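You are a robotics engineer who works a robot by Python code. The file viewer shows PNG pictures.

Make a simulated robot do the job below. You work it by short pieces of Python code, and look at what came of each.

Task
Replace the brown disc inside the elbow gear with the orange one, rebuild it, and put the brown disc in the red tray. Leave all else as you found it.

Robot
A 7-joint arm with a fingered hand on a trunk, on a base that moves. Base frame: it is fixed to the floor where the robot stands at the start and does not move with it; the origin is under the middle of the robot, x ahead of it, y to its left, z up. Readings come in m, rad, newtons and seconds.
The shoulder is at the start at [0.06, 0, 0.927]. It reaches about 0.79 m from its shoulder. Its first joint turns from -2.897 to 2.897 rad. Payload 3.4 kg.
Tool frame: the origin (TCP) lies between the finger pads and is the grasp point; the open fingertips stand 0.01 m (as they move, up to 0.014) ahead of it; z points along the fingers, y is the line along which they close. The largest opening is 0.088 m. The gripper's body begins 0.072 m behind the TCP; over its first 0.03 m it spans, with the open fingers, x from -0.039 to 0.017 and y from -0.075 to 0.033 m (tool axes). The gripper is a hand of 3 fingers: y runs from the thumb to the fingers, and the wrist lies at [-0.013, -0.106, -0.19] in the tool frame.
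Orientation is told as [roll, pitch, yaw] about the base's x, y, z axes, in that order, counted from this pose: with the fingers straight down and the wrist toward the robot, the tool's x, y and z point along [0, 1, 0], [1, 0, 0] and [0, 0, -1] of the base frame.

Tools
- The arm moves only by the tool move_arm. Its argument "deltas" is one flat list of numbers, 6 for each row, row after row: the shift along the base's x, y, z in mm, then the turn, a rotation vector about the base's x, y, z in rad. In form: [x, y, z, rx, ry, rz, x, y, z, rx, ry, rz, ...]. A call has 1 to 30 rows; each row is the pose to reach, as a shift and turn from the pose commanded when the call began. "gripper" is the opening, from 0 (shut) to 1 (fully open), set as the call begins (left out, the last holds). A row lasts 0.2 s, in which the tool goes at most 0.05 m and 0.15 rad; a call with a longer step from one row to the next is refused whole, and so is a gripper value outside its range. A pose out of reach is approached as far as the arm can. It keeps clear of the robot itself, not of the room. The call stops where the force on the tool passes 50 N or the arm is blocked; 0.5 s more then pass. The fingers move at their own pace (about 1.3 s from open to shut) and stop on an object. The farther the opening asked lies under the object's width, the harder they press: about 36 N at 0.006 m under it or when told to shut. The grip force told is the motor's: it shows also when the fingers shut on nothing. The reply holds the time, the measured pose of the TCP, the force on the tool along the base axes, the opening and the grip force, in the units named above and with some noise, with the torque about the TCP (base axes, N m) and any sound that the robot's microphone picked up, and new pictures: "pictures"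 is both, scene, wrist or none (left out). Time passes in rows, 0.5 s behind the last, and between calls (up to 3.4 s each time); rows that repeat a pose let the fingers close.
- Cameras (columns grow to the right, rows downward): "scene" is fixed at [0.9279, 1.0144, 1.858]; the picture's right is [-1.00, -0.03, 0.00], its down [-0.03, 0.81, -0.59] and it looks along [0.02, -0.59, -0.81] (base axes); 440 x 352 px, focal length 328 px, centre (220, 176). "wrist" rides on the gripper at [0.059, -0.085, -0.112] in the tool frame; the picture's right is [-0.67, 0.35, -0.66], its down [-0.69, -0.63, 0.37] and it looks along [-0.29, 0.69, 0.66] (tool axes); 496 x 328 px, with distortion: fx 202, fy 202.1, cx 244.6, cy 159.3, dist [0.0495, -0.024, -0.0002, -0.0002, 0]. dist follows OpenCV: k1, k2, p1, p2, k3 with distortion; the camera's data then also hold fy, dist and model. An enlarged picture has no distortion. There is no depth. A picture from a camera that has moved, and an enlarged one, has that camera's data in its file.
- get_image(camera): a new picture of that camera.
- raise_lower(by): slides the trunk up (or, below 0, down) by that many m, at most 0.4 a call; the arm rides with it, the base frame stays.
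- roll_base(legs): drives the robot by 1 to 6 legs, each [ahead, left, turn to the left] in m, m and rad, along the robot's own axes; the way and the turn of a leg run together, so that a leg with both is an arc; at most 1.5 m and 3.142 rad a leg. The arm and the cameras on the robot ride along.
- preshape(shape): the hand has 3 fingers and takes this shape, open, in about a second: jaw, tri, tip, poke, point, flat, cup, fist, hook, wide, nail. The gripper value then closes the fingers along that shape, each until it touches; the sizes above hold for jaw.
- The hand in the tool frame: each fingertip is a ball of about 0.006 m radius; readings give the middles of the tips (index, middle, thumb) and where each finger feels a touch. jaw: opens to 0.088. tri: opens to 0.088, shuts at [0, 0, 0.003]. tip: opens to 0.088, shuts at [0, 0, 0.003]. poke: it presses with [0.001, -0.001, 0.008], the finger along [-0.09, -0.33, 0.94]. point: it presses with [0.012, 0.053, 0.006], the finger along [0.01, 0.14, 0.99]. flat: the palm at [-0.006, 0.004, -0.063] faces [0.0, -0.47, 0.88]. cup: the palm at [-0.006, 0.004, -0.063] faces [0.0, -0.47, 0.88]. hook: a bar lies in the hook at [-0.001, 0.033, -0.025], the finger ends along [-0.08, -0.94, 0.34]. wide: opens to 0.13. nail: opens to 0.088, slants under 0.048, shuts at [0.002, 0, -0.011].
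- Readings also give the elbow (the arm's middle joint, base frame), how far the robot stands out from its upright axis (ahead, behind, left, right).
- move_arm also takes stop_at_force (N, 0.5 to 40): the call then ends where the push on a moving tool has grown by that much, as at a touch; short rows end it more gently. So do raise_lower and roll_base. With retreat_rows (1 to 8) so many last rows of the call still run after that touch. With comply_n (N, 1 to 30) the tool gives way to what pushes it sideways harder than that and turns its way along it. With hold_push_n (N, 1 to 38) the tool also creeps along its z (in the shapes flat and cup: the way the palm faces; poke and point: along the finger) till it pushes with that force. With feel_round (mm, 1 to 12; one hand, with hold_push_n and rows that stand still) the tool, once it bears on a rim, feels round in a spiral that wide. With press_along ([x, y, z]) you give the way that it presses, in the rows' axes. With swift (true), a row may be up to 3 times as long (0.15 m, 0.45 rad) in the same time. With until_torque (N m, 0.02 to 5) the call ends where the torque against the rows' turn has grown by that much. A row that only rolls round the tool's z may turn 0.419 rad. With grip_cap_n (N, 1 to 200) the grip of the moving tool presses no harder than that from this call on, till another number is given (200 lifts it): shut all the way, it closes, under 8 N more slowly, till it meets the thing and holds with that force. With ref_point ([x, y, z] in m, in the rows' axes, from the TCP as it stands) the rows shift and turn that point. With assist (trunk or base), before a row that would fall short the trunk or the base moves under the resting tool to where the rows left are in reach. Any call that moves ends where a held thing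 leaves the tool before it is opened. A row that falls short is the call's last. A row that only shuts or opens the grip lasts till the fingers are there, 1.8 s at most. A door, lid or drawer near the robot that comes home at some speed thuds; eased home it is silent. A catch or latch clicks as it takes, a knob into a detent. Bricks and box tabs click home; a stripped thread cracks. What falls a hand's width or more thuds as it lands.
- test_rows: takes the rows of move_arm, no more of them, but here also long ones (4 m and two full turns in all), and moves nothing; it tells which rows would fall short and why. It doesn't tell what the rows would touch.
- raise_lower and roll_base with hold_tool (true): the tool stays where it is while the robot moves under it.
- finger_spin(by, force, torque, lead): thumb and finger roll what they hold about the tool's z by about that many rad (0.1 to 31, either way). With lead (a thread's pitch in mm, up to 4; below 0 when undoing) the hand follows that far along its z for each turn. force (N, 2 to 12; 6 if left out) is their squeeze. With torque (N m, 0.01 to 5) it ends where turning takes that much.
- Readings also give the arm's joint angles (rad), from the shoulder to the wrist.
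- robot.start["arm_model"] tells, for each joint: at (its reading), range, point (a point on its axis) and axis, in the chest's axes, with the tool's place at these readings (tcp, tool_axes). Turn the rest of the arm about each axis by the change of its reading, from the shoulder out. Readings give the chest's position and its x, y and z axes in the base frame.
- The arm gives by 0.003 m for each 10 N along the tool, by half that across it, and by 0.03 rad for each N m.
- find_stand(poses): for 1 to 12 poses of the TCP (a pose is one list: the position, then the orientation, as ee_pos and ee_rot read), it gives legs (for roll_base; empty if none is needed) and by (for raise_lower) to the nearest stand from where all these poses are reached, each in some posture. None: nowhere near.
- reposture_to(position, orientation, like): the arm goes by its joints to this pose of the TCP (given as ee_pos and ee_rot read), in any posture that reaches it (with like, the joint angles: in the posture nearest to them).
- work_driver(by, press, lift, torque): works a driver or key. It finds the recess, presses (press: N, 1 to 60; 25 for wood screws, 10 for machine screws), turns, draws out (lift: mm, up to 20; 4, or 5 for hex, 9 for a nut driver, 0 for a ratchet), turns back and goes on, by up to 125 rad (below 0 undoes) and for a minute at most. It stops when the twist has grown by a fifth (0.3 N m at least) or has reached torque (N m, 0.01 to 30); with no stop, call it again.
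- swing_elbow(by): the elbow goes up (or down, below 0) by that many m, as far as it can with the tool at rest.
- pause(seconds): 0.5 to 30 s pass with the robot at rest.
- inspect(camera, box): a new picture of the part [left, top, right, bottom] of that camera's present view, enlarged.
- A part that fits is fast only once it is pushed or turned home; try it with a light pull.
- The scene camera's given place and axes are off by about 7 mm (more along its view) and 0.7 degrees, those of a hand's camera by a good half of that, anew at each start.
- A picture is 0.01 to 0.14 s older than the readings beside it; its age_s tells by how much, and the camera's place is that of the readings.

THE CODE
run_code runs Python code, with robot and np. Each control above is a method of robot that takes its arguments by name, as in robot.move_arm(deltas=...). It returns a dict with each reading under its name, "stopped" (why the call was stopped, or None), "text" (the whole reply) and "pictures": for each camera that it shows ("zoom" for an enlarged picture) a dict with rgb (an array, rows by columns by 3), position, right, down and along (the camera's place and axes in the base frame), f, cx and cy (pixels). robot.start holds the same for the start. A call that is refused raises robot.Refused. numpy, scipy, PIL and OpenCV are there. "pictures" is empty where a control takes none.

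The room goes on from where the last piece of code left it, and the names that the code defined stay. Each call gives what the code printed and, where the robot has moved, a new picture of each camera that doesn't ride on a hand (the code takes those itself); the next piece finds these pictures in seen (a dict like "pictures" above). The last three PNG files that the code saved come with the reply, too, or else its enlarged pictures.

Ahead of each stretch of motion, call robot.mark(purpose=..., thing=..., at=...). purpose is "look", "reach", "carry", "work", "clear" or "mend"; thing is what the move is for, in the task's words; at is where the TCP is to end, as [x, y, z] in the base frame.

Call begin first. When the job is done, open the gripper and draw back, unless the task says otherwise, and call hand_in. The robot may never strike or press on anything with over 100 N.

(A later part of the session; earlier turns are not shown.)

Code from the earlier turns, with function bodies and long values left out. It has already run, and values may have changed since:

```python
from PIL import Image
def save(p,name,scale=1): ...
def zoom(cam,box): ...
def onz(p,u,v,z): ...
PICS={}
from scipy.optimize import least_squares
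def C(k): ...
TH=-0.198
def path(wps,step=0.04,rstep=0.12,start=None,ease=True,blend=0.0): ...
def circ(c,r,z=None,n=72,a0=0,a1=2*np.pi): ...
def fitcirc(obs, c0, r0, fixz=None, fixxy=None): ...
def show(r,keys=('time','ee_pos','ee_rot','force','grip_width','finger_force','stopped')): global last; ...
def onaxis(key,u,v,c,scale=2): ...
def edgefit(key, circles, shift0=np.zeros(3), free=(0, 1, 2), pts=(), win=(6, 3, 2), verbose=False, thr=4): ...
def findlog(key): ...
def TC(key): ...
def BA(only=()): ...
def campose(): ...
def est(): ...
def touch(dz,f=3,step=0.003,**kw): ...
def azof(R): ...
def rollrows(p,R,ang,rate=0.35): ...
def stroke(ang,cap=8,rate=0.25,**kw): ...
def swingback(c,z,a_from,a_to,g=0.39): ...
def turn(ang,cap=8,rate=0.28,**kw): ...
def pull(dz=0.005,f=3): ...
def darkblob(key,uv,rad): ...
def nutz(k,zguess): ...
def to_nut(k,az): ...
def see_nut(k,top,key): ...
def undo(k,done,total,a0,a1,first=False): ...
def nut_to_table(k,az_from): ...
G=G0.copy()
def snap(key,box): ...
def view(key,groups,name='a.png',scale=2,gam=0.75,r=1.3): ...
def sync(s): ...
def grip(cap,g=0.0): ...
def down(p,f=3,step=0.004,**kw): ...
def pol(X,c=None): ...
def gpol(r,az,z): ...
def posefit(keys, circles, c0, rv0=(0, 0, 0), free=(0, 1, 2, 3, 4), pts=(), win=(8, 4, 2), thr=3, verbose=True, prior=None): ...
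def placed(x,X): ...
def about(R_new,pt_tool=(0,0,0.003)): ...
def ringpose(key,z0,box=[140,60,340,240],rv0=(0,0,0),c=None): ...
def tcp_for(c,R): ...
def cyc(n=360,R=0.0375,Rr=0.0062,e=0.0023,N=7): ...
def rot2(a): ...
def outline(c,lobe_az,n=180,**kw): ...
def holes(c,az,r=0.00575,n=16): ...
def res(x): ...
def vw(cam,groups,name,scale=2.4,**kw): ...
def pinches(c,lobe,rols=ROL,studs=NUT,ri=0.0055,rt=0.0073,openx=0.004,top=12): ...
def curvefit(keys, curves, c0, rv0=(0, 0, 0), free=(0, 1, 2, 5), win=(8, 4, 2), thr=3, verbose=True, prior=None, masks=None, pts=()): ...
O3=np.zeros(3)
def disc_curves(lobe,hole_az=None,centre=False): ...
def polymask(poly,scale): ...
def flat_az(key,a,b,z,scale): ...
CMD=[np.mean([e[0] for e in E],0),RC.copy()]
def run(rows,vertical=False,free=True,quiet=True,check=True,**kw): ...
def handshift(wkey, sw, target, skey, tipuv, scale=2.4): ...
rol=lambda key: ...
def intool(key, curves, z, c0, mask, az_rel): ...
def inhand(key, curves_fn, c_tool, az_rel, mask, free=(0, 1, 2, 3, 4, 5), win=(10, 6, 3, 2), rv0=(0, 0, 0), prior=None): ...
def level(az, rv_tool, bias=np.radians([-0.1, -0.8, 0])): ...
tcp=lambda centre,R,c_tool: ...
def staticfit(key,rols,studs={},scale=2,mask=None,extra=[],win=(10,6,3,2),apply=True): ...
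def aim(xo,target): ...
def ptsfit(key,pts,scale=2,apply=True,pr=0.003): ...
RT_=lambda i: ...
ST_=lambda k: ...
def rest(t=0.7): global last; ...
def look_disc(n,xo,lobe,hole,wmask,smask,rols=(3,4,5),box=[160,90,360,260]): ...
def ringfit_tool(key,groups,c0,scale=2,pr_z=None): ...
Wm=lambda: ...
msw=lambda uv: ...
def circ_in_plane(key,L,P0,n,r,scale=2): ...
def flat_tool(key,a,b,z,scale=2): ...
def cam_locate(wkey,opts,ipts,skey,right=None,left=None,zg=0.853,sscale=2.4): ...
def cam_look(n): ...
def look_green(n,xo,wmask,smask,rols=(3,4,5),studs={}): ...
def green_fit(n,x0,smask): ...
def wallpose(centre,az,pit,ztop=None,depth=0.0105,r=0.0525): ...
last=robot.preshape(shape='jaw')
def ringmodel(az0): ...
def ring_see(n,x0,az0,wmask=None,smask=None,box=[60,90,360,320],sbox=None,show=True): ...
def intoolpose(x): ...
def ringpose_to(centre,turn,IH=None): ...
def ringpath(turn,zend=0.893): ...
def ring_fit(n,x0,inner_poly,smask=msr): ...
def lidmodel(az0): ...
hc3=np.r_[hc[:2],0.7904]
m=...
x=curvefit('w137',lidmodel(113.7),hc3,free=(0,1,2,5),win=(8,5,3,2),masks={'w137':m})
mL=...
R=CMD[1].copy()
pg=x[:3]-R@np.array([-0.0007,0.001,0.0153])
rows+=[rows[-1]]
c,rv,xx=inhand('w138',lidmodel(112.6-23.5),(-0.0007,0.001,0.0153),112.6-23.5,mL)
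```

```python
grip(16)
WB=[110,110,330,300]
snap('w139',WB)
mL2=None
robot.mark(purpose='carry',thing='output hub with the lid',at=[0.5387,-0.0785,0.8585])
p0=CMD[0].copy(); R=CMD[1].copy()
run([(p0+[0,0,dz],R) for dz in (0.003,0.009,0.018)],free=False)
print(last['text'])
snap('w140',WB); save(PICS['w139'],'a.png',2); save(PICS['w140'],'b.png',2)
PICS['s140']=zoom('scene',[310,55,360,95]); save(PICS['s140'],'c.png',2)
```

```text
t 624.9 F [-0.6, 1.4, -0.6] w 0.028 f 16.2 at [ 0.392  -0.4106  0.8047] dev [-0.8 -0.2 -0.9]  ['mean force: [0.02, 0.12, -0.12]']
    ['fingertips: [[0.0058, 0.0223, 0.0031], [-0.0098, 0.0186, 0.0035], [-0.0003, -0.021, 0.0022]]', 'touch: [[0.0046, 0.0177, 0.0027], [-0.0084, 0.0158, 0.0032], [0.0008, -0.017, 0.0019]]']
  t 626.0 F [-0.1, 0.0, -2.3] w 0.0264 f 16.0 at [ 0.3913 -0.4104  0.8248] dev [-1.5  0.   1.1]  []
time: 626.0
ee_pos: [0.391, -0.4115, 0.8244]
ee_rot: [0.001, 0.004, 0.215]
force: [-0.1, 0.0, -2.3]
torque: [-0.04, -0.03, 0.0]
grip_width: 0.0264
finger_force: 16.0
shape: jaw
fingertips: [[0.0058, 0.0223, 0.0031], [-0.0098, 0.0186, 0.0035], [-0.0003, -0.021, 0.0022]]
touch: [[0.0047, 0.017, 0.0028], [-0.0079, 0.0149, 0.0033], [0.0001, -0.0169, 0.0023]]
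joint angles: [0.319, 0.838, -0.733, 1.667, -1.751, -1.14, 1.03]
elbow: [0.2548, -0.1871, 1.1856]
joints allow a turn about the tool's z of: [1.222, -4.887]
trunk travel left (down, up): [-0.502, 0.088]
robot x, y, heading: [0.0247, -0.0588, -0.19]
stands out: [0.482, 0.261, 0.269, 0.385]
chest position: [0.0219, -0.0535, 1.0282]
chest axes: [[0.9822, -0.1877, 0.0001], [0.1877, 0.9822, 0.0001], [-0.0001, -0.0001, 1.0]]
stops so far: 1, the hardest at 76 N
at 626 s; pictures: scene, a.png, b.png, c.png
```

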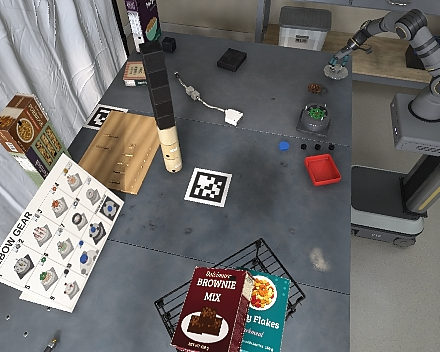

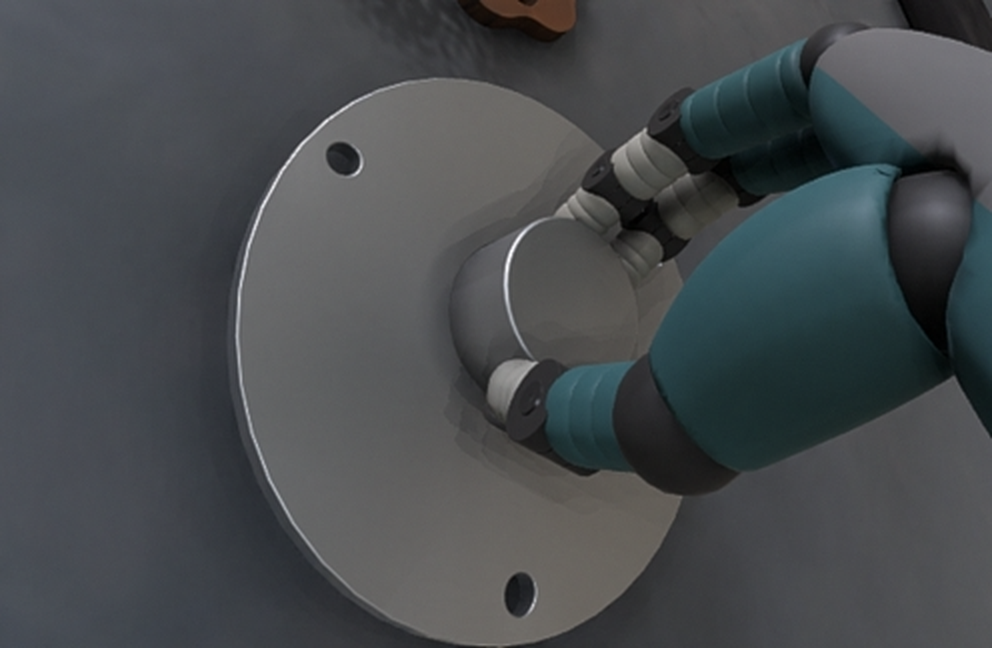

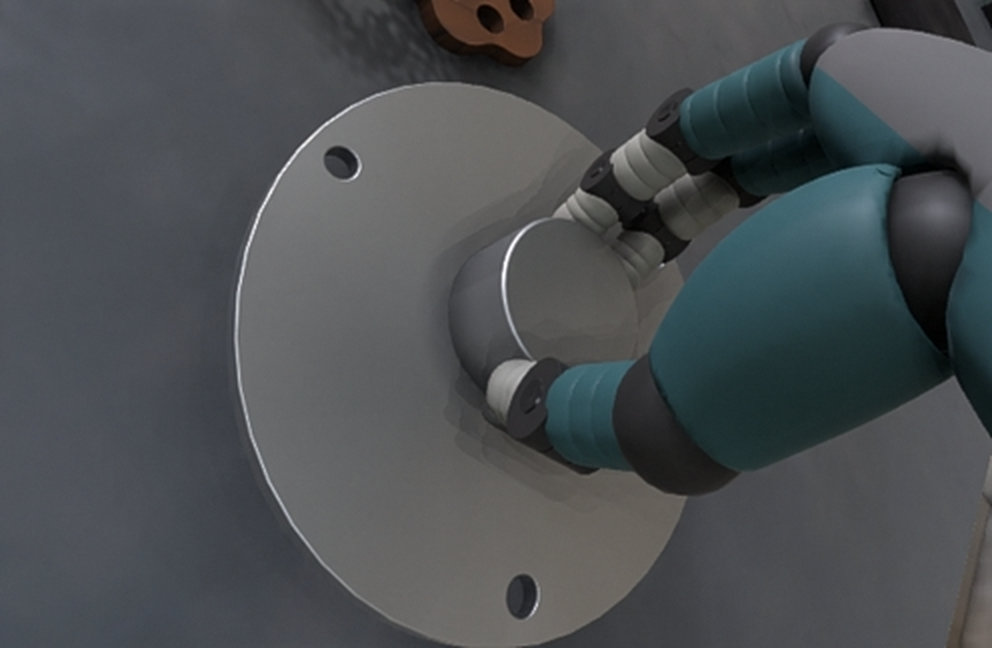

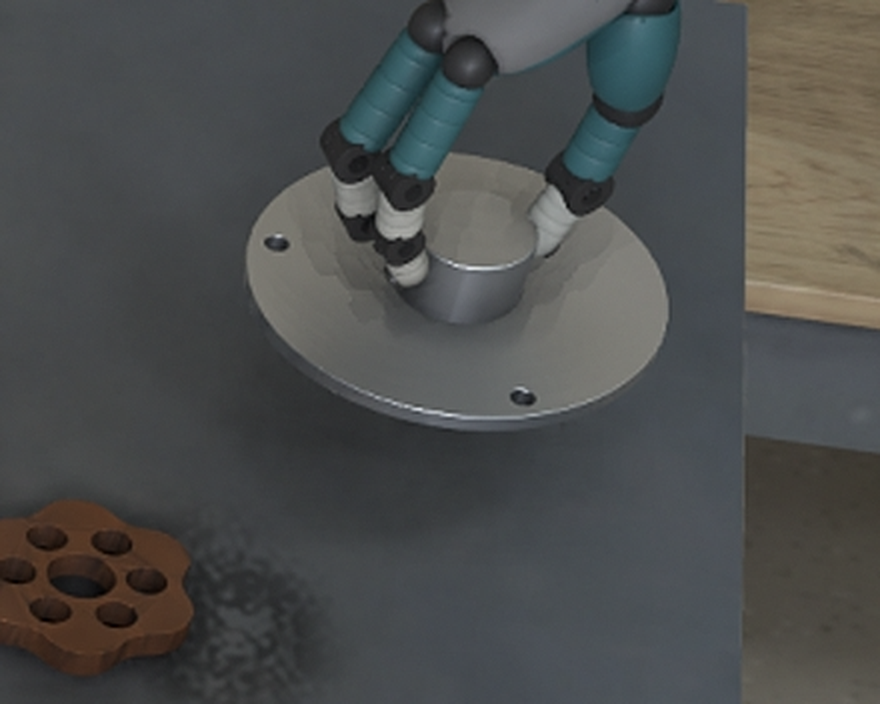

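```python
mL=polymask([(548,205),(620,100),(992,0),(992,500),(690,505),(560,480),(480,420),(480,355),(640,352),(660,290),(610,250)],2)
for k in ['w139','w140']:
    c,rv,xx=inhand(k,lidmodel(112.6-23.5),(-0.0007,0.001,0.0153),112.6-23.5,mL)
view('w_t',[np.vstack([placed(xx,c_) for c_ in lidmodel(112.6-23.5)]),placed(xx,circ(O3+[0,0,0.0204],0.0178,n=40))],'a.png',2,r=1)
ms=polymask([(320,140),(440,140),(440,200),(320,200)],2)
x2=curvefit('s140',lidmodel(112.6),hc3+[0,0,0.02],free=(0,1,3,4,5),win=(4,3,2),masks={'s140':lambda uv: uv[1]>100})
view('s140',[np.vstack([placed(x2,c_) for c_ in lidmodel(112.6)]),placed(x2,circ(O3+[0,0,0.0204],0.0178,n=40))],'b.png',2,r=1)
print(CMD)
```

```text
w139 centre in tool mm [-0.27 -0.87 14.93] rot about tool axes deg [ 0.06 -0.04 -0.18] az of holes rel. hand 89.28
w140 centre in tool mm [-0.58 -1.01 15.21] rot about tool axes deg [ 0.35 -1.39 -0.13] az of holes rel. hand 89.23
['s140'] n 120 med 0.32 c [ 0.392  -0.4117  0.8104] dc mm [-0.02  0.94  0.  ] rv deg [-1.59  0.07  0.38]
[array([ 0.3928, -0.4104,  0.8237]), array([[-0.2111,  0.9775, -0.0006],
       [ 0.9775,  0.2111, -0.0001],
       [ 0.0001, -0.0006, -1.    ]])]
at 626 s; pictures: a.png, b.png
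```

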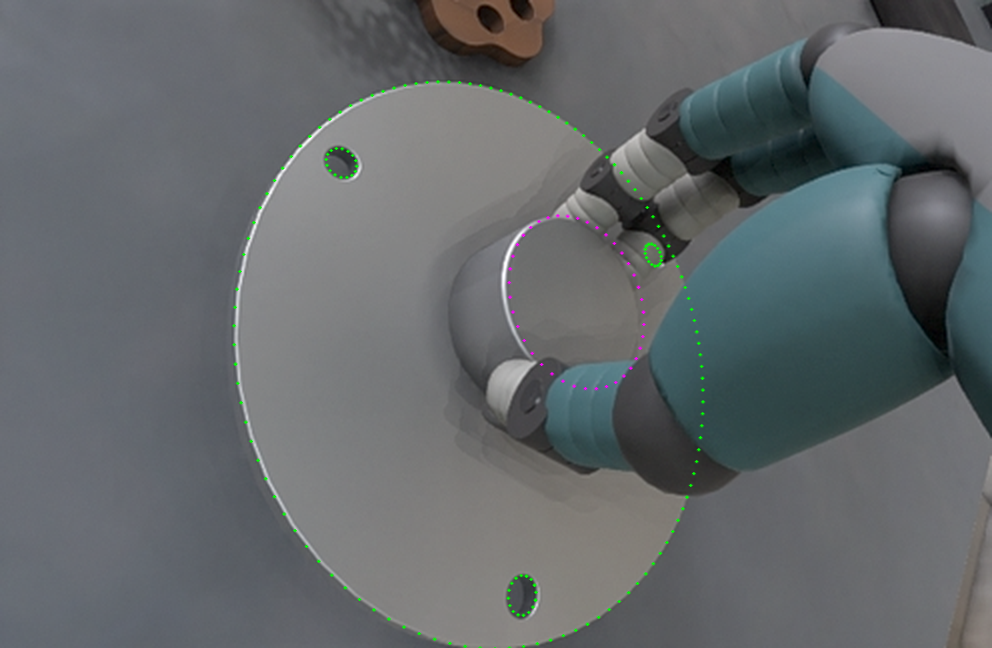

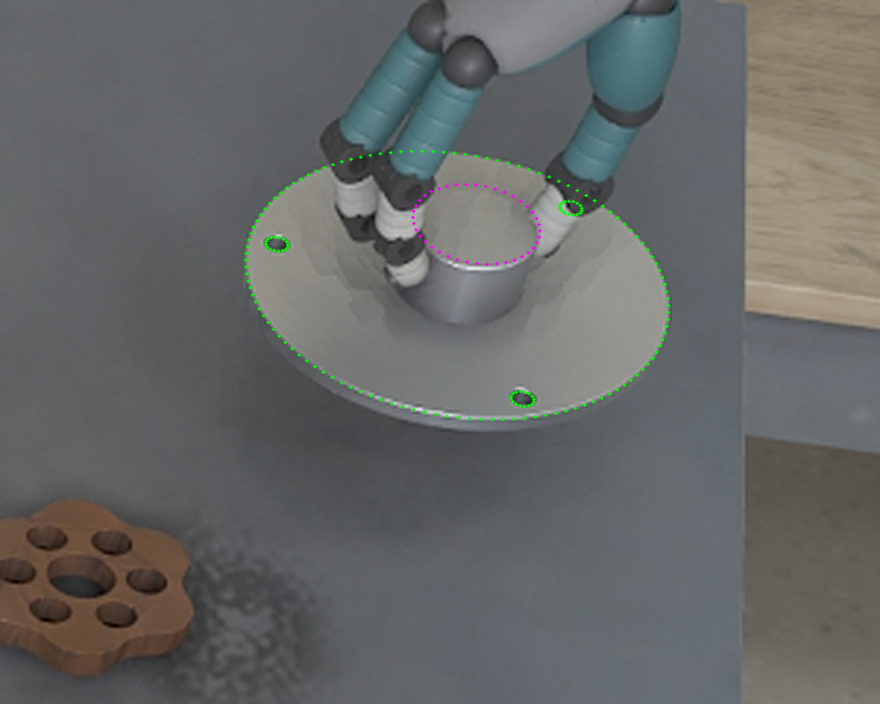

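```python
cH=c.copy(); rvH=rv.copy()
Rg=level(24.0,rvH,bias=np.radians([0.04,-0.08,0]))
G3l=np.r_[G[:2],0.8441]
ph=tcp(G3l+[0,0,0.030],Rg,cH); print(ph)
p0=CMD[0].copy(); u=(ph-p0); u[2]=0; u/=np.linalg.norm(u)
wps=[(p0+u*0.03+[0,0,0.03],CMD[1]),(np.r_[(p0+u*0.15)[:2],0.908],Rg),(np.r_[(ph-u*0.09)[:2],0.918],Rg),(np.r_[(ph-u*0.035)[:2],0.916],Rg)]
rows=path(wps,0.03)
rows+=path([(np.r_[(ph-u*0.012)[:2],0.910],Rg),(np.r_[ph[:2],0.900],Rg),(ph,Rg)],0.009,start=rows[-1],ease=False); rows+=[rows[-1]]
print(len(rows)); run(rows); rest(0.6); print(est()[0]-CMD[0])
snap('w141',[60,90,330,310]); save(PICS['w141'],'a.png',2)
PICS['s141']=zoom('scene',[290,85,345,135]); save(PICS['s141'],'b.png',2)
```

```text
[ 0.5395 -0.0783  0.8893]
20
  t 630.4 F [0.0, 0.2, -2.5] w 0.0263 f 15.8 at [ 0.5405 -0.0763  0.889 ] dev [ 1.   2.  -0.4]  []
[ 0.0007  0.0013 -0.0002]
at 631 s; pictures: scene, a.png, b.png
```

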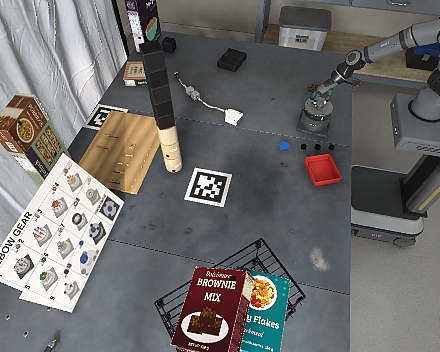

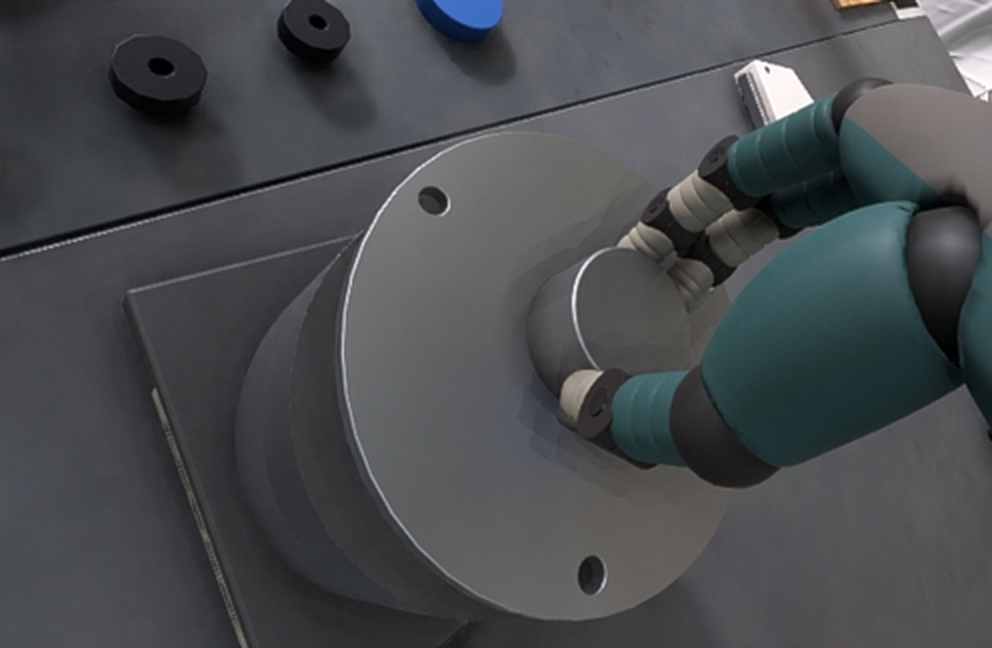

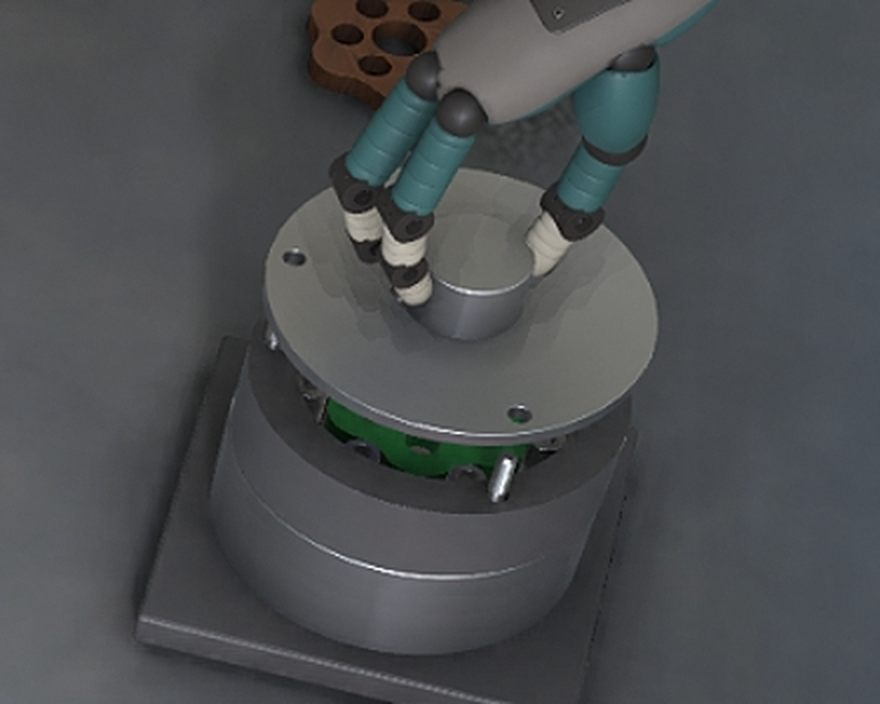

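```python
G3r=np.r_[G[:2],0.8398]
# seam height from the scene picture
for zs in (0.8398,):
    pass
L=[(260,505),(330,550),(400,572),(470,575),(540,560)]
print(fitcirc([('s141',2,L)],np.r_[G[:2],0.815],0.0599,fixxy=G[:2]))
L=[(260,400),(300,455),(370,497),(450,513),(530,505),(600,465)]
print(fitcirc([('s141',2,L)],np.r_[G[:2],0.84],0.0599,fixxy=G[:2]))
L=[(212,520),(260,590),(340,638),(430,655),(520,635)]
print(fitcirc([('s141',2,L)],np.r_[G[:2],0.78],0.0599,fixxy=G[:2]))
view('s141',[circ(G3r,0.0599,n=120),circ(G3r,0.045,n=100),[ST_(k) for k in 'ABC'],np.vstack([G3l+[0,0,0.03]+c_ for c_ in lidmodel(113.7)])],'b.png',2.5,r=1)
view('w141',[circ(G3r,0.0599,n=200),circ(G3r-[0,0,0.024],0.0599,n=200),[ST_(k) for k in 'ABC'],np.vstack([G3l+[0,0,0.03]+c_ for c_ in lidmodel(113.7)])],'a.png',2.5,r=1)
```

```text
(array([ 0.5387, -0.0787,  0.8159,  0.0635]), np.float64(0.0007526942542288861))
(array([ 0.5387, -0.0787,  0.8375,  0.0576]), np.float64(0.0006377128400608875))
(array([ 0.5387, -0.0787,  0.7781,  0.0599]), np.float64(0.0018393726295941049))
at 631 s; pictures: b.png, a.png
```

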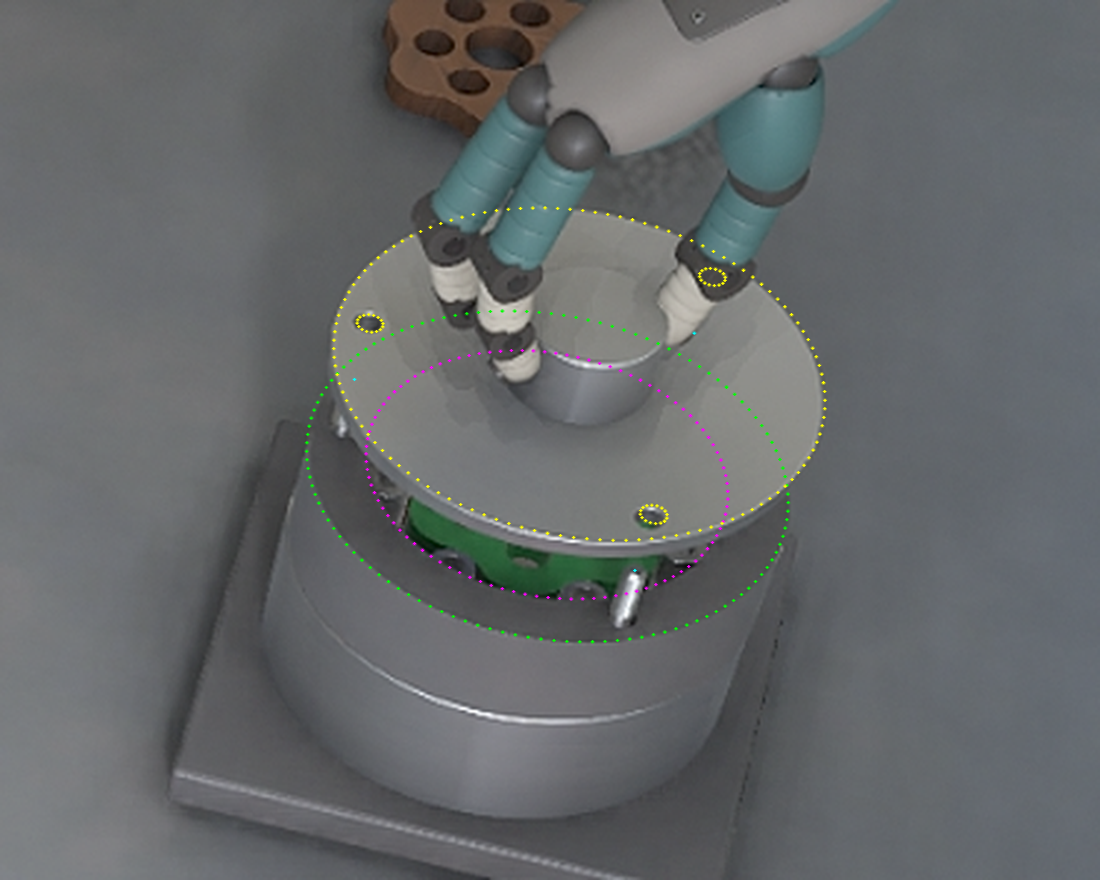

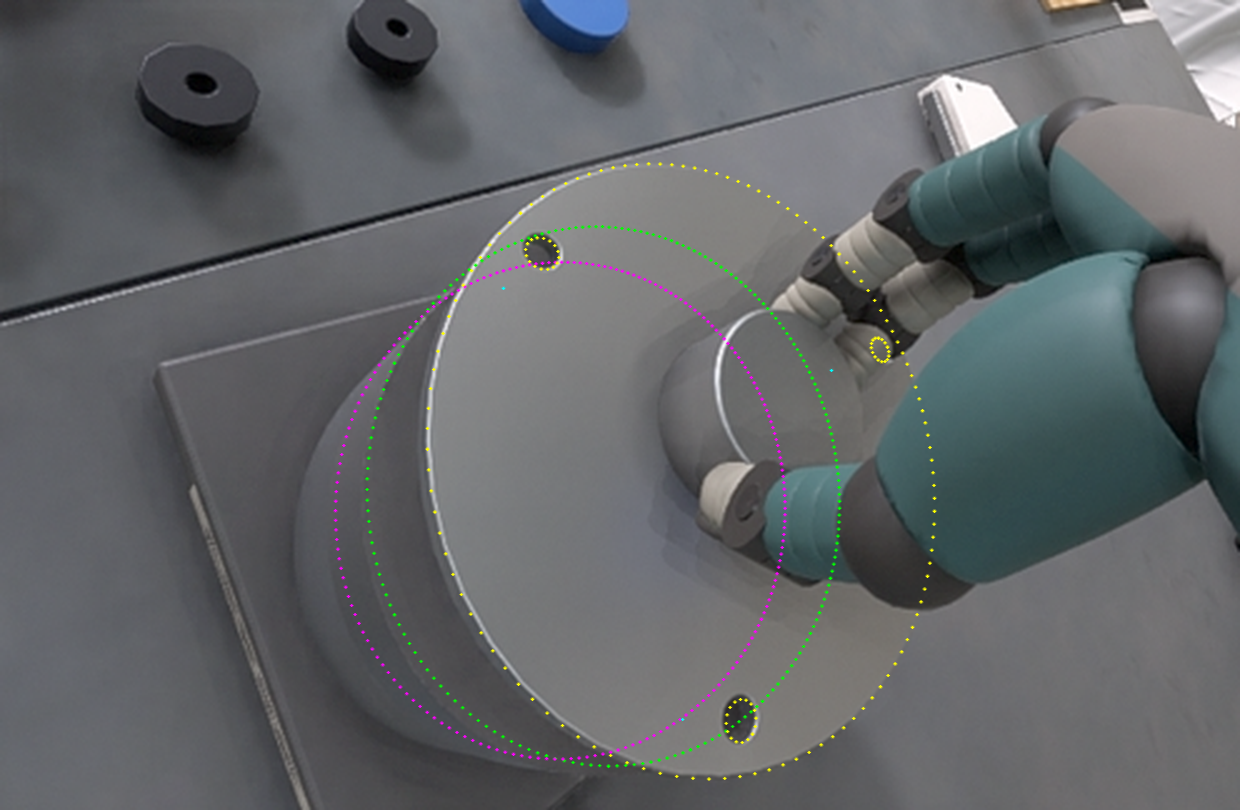

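```python
def enh(key,name,box,scale,lo=40,hi=120):
    im=np.asarray(PICS[key]['rgb']).astype(float); im=np.clip((im-lo)/(hi-lo),0,1)*255
    im=Image.fromarray(im.astype(np.uint8)).crop(box); im.resize((int(im.width*scale),int(im.height*scale)),Image.LANCZOS).save(name)
PICS['w141b']=PICS[snap('w141b',[80,150,200,300])]
print(PICS['w141b']['rgb'].shape)
enh('w141b','a.png',(0,0)+PICS['w141b']['rgb'].shape[1::-1],3,30,110)
enh('w46','b.png',(20,20,280,324),3,30,110)
enh('w47','c.png',(20,20,280,324),3,30,110)
```

```text
(324, 496, 3)
at 631 s; pictures: a.png, b.png, c.png
```

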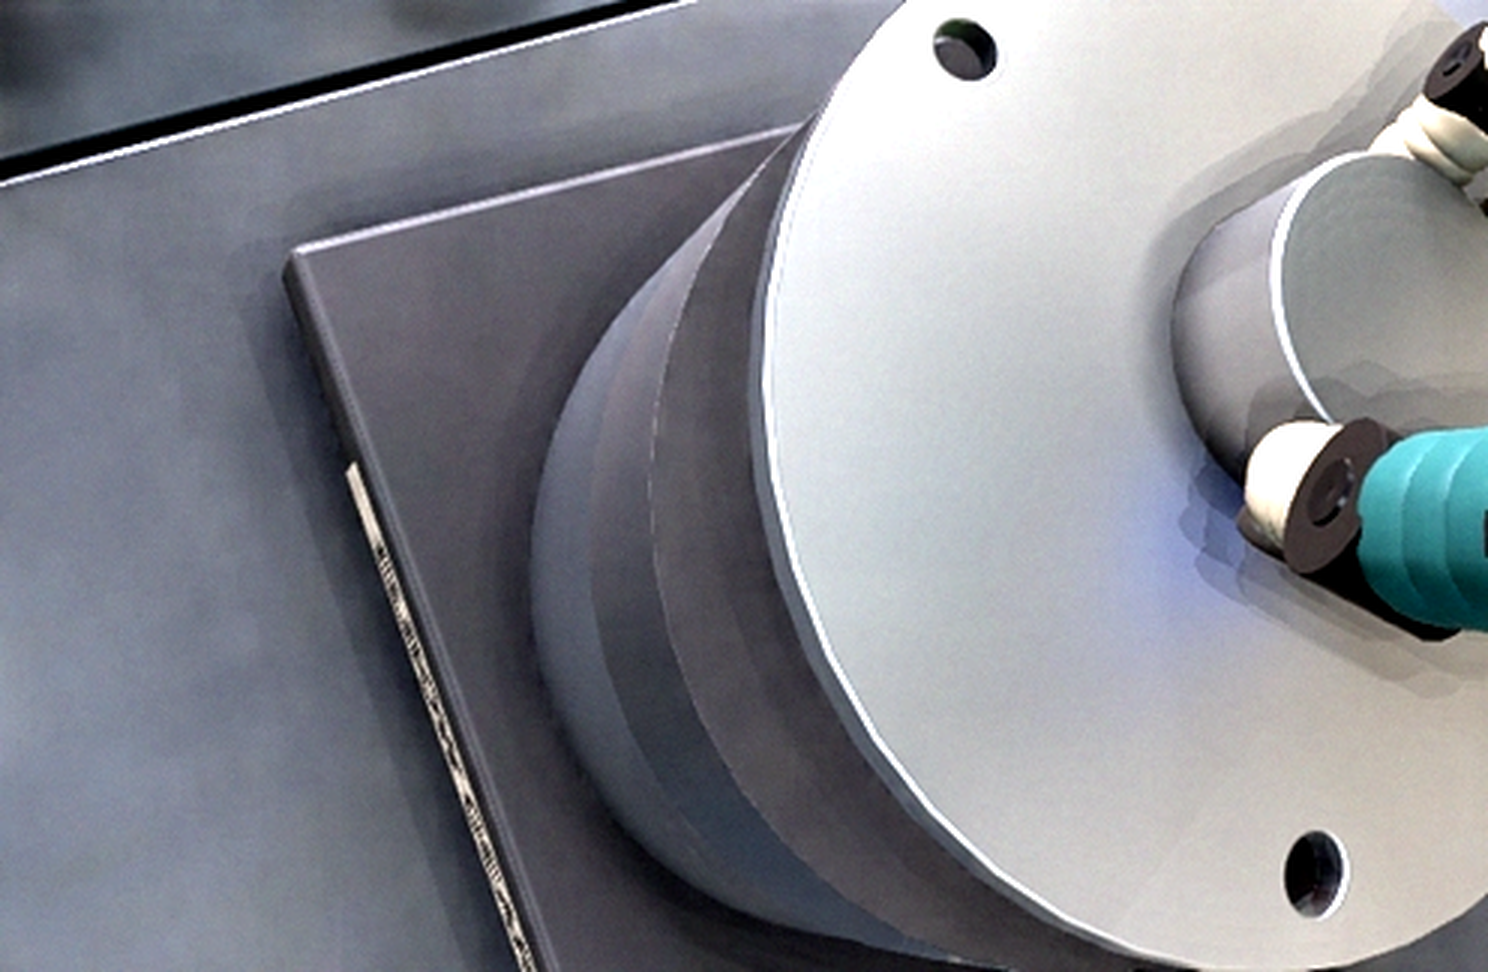

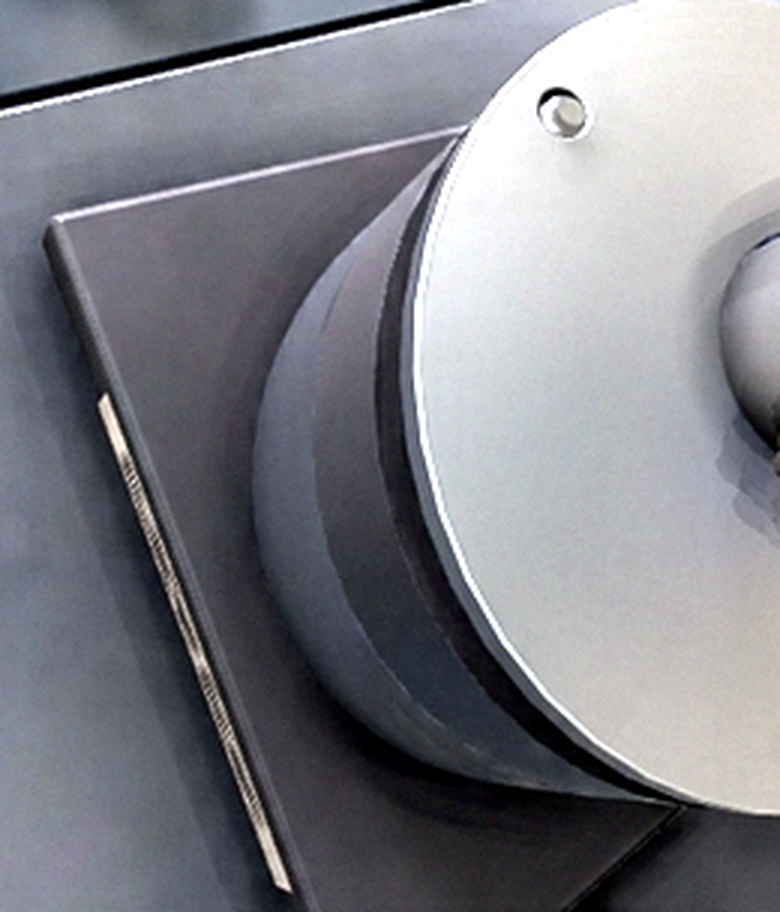

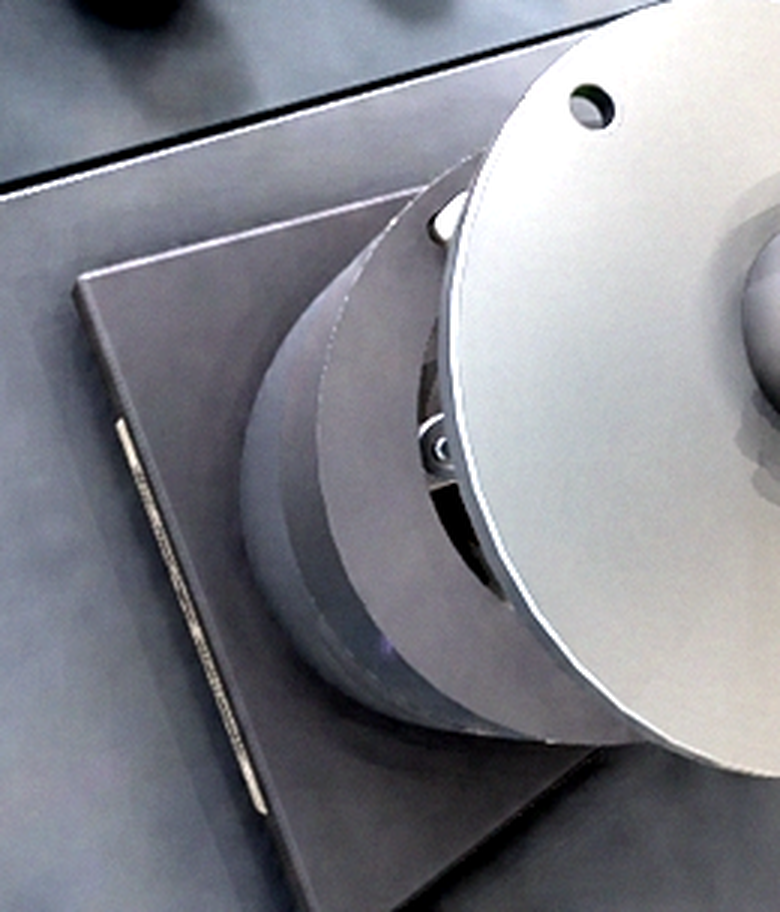

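```python
def arc(r,z,a0,a1,n=60): 
    a=np.radians(np.linspace(a0,a1,n))+TH; return np.c_[r*np.cos(a),r*np.sin(a),0*a+z]
m46=polymask([(615,160),(700,40),(992,0),(992,440),(750,450),(640,420),(550,350),(550,295),(700,300),(715,240),(670,200)],2)
c46=C('w46'); 
x46=curvefit('w46',lidmodel(113.7),G3l+[0,0,0.0115],free=range(6),win=(12,8,5,3,2),masks={'w46':m46})
r46=curvefit('w46',[arc(0.0599,0,128,228)],G3r,free=(0,1),win=(4,3,2),thr=1.5)
m141=polymask([(610,240),(700,120),(992,60),(992,490),(750,500),(640,475),(550,420),(550,365),(700,368),(715,310),(670,270)],2)
x141=curvefit('w141',lidmodel(113.7),G3l+[0,0,0.030],free=range(6),win=(8,5,3,2),masks={'w141':m141})
r141=curvefit('w141',[arc(0.0599,0,118,232)],G3r,free=(0,1),win=(4,3,2),thr=1.5)
r141b=curvefit('w141b',[arc(0.0599,0,118,232)],G3r,free=(0,1),win=(6,3,2),thr=1.5)
for k,P1,P2 in [('w46',(20+58/3,20+220/3),(20+104/3,20+397/3)),('w47',(20+86/3,20+278/3),(20+122/3,20+420/3)),('w141b',(298/3,253/3),(352/3,465/3))]:
    print(k,onz(C(k),*P1,0.774),onz(C(k),*P2,0.772))
xs=curvefit('s141',lidmodel(113.7),x141[:3],x141[3:],free=(0,1,5),win=(4,3,2),masks={'s141':lambda uv: uv[1]>110})
rs=curvefit('s141',[arc(0.0599,0,20,170)],G3r,free=(0,1),win=(3,2),thr=1.5)
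view('w46',[r46[:3]+arc(0.0599,0,128,228),np.vstack([placed(x46,c_) for c_ in lidmodel(113.7)])],'a.png',2.5,r=1)
view('w141',[r141[:3]+arc(0.0599,0,118,232),np.vstack([placed(x141,c_) for c_ in lidmodel(113.7)])],'b.png',2.5,r=1)
```

```text
['w46'] n 96 med 0.19 c [ 0.539  -0.0764  0.8553] dc mm [ 0.29  2.26 -0.26] rv deg [ 0.54  1.4  -0.14]
['w46'] n 57 med 0.26 c [ 0.5395 -0.0773  0.8398] dc mm [0.87 1.4  0.  ] rv deg [0. 0. 0.]
['w141'] n 110 med 0.21 c [ 0.5389 -0.0782  0.8739] dc mm [ 0.24  0.46 -0.19] rv deg [-0.6   0.17 -0.53]
['w141'] n 30 med 0.74 c [ 0.5389 -0.0782  0.8398] dc mm [0.22 0.48 0.  ] rv deg [0. 0. 0.]
['w141b'] n 47 med 0.59 c [ 0.5369 -0.0799  0.8398] dc mm [-1.74 -1.17  0.  ] rv deg [0. 0. 0.]
w46 [0.4954 0.0098 0.774 ] [ 0.4845 -0.0178  0.772 ]
w47 [0.4955 0.0096 0.774 ] [ 0.4847 -0.0177  0.772 ]
w141b [0.4936 0.0072 0.774 ] [ 0.483 -0.02   0.772]
['s141'] n 116 med 0.27 c [ 0.5393 -0.0779  0.8739] dc mm [0.36 0.35 0.  ] rv deg [-0.6   0.17 -0.72]
['s141'] n 60 med 0.18 c [ 0.5381 -0.0785  0.8398] dc mm [-0.55  0.19  0.  ] rv deg [0. 0. 0.]
at 631 s; pictures: a.png, b.png
```

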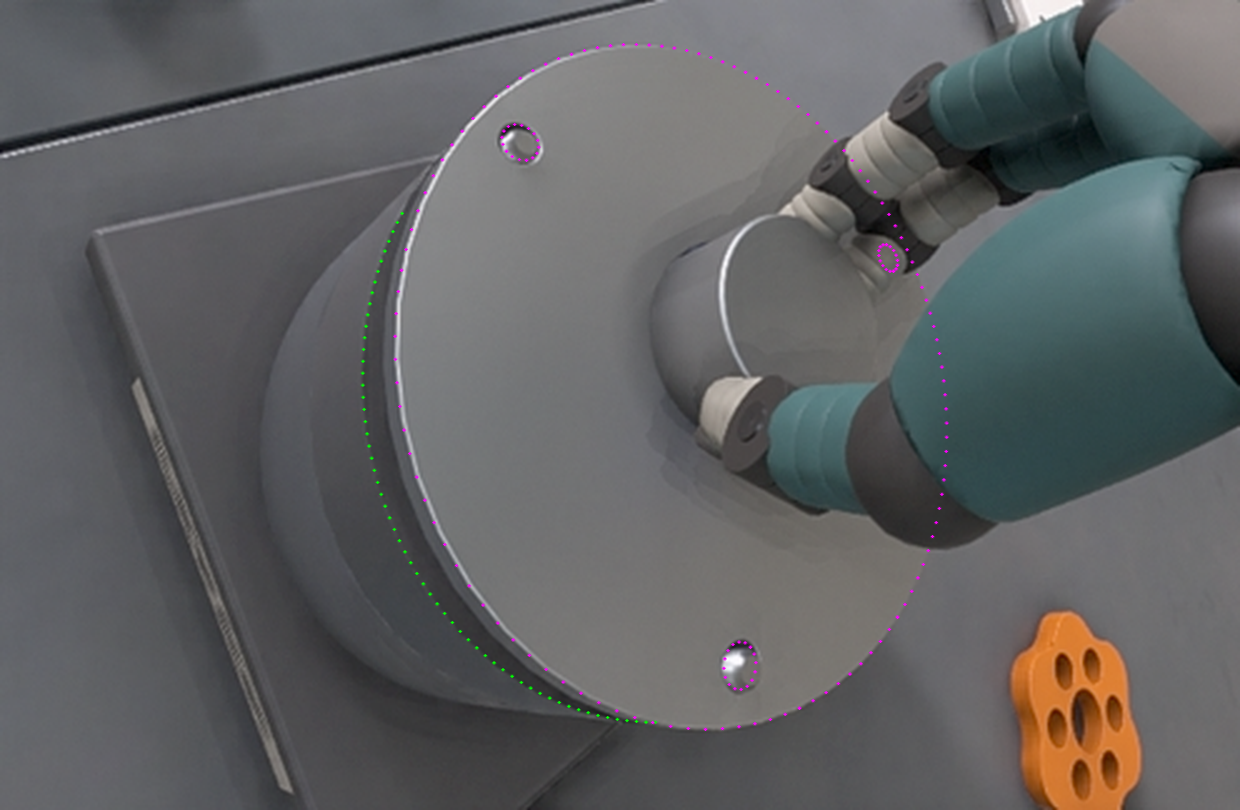

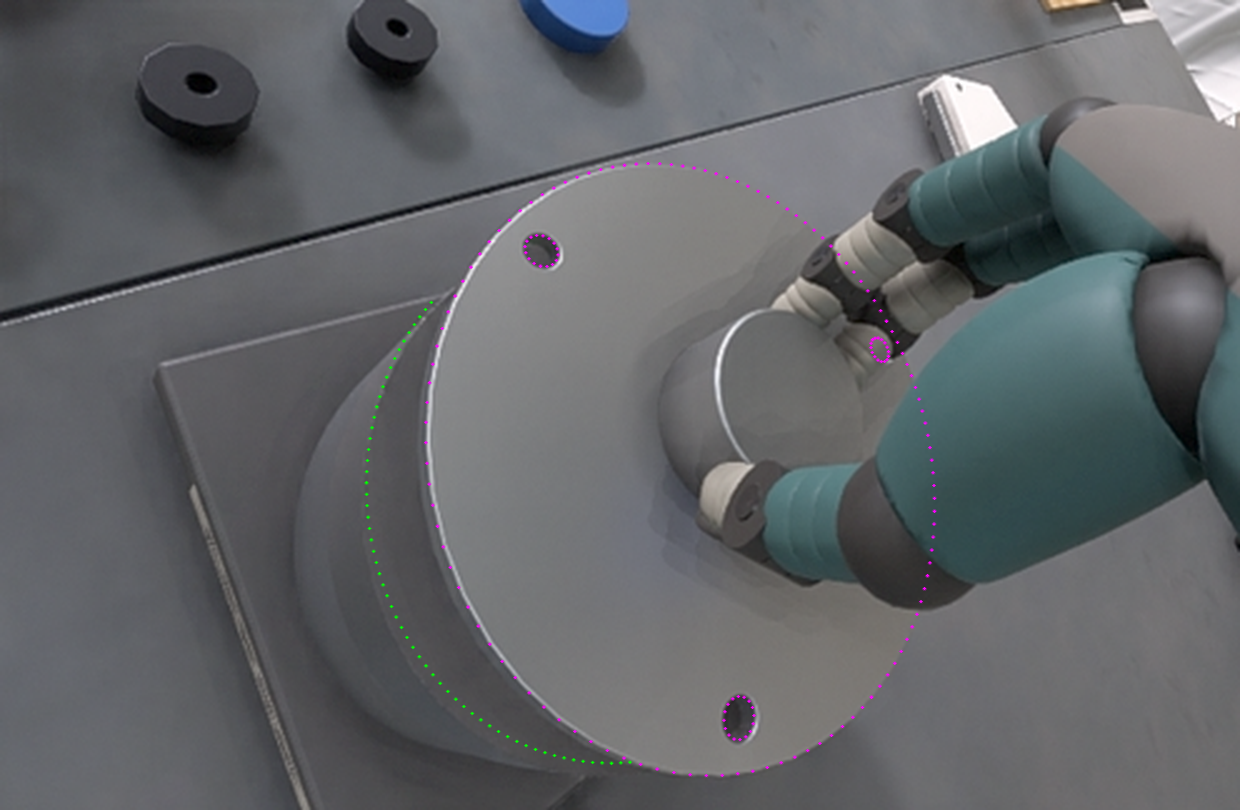

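```python
L=[(790,135),(750,180),(715,232),(685,295),(665,360),(655,420),(650,490),(654,560),(668,635),(695,715),(735,785),(780,840),(830,885),(880,920),(950,958)]
print(fitcirc([('w141b',3,L)],G3r,0.0599,fixz=0.8398))
P=np.array([onz(C('w141b'),u/3,v/3,0.8398) for u,v in L])
f=least_squares(lambda c_:np.linalg.norm(P[:,:2]-c_,axis=1)-0.0599,G[:2]); print(f.x,(f.fun*1000).round(1))
L2=[(410,215),(392,280),(380,340),(378,420),(385,490),(410,560),(450,630),(500,692),(560,750),(620,785)]
P=np.array([onz(C('w46'),20+u/3,20+v/3,0.8398) for u,v in L2])
f=least_squares(lambda c_:np.linalg.norm(P[:,:2]-c_,axis=1)-0.0599,G[:2]); print(f.x,(f.fun*1000).round(1))
```

```text
(array([ 0.5365, -0.0795,  0.8398,  0.0595]), np.float64(0.0002183553713969097))
[ 0.5368 -0.0797] [-0.1 -0.   0.   0.  -0.  -0.1 -0.   0.   0.1  0.3  0.2 -0.  -0.2 -0.2  0.1]
[ 0.54  -0.077] [ 0.3 -0.2 -0.1  0.   0.4  0.1 -0.3 -0.5  0.1  0.4]
at 631 s; pictures: none, as the robot has not moved
```

```python
sync(np.array([-0.0011,-0.0006,0]))   # the hand really stands this much farther out
xo=x141.copy(); xo[:2]+=[0.0011,0.0006]; xo[3:]=np.radians([-0.5,0.15,-0.15])
pT,RT=aim(xo,np.r_[G[:2],0.8645]); print(pT-CMD[0])
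rows=path([(np.r_[pT[:2],CMD[0][2]-0.003],RT),(pT,RT)],0.003,ease=False); rows+=[rows[-1]]
run(rows,free=False,stop_at_force=3,vertical=True); rest(0.6)
snap('w142',[80,130,300,310]); PICS['s142']=zoom('scene',[290,85,345,135])
enh('w142','a.png',(0,0,496,324),3,30,130)
xs=curvefit('s142',lidmodel(113.7),np.r_[G[:2],0.8645],free=(0,1,5),win=(4,3,2),masks={'s142':lambda uv: uv[1]>120})
view('s142',[circ(G3r,0.0599,n=120),[ST_(k) for k in 'ABC'],np.vstack([np.r_[G[:2],0.8645]+c_ for c_ in lidmodel(113.7)])],'b.png',2.5,r=1)
```

```text
[-0.0014 -0.0012 -0.0094]
  t 632.3 F [-0.3, 0.1, -2.1] w 0.0263 f 15.8 at [ 0.5396 -0.0789  0.88  ] dev [ 0.1 -0.5  0.2]  []
['s142'] n 119 med 0.27 c [ 0.5383 -0.0803  0.8645] dc mm [-0.34 -1.58  0.  ] rv deg [ 0.    0.   -0.77]
at 633 s; pictures: scene, a.png, b.png
```

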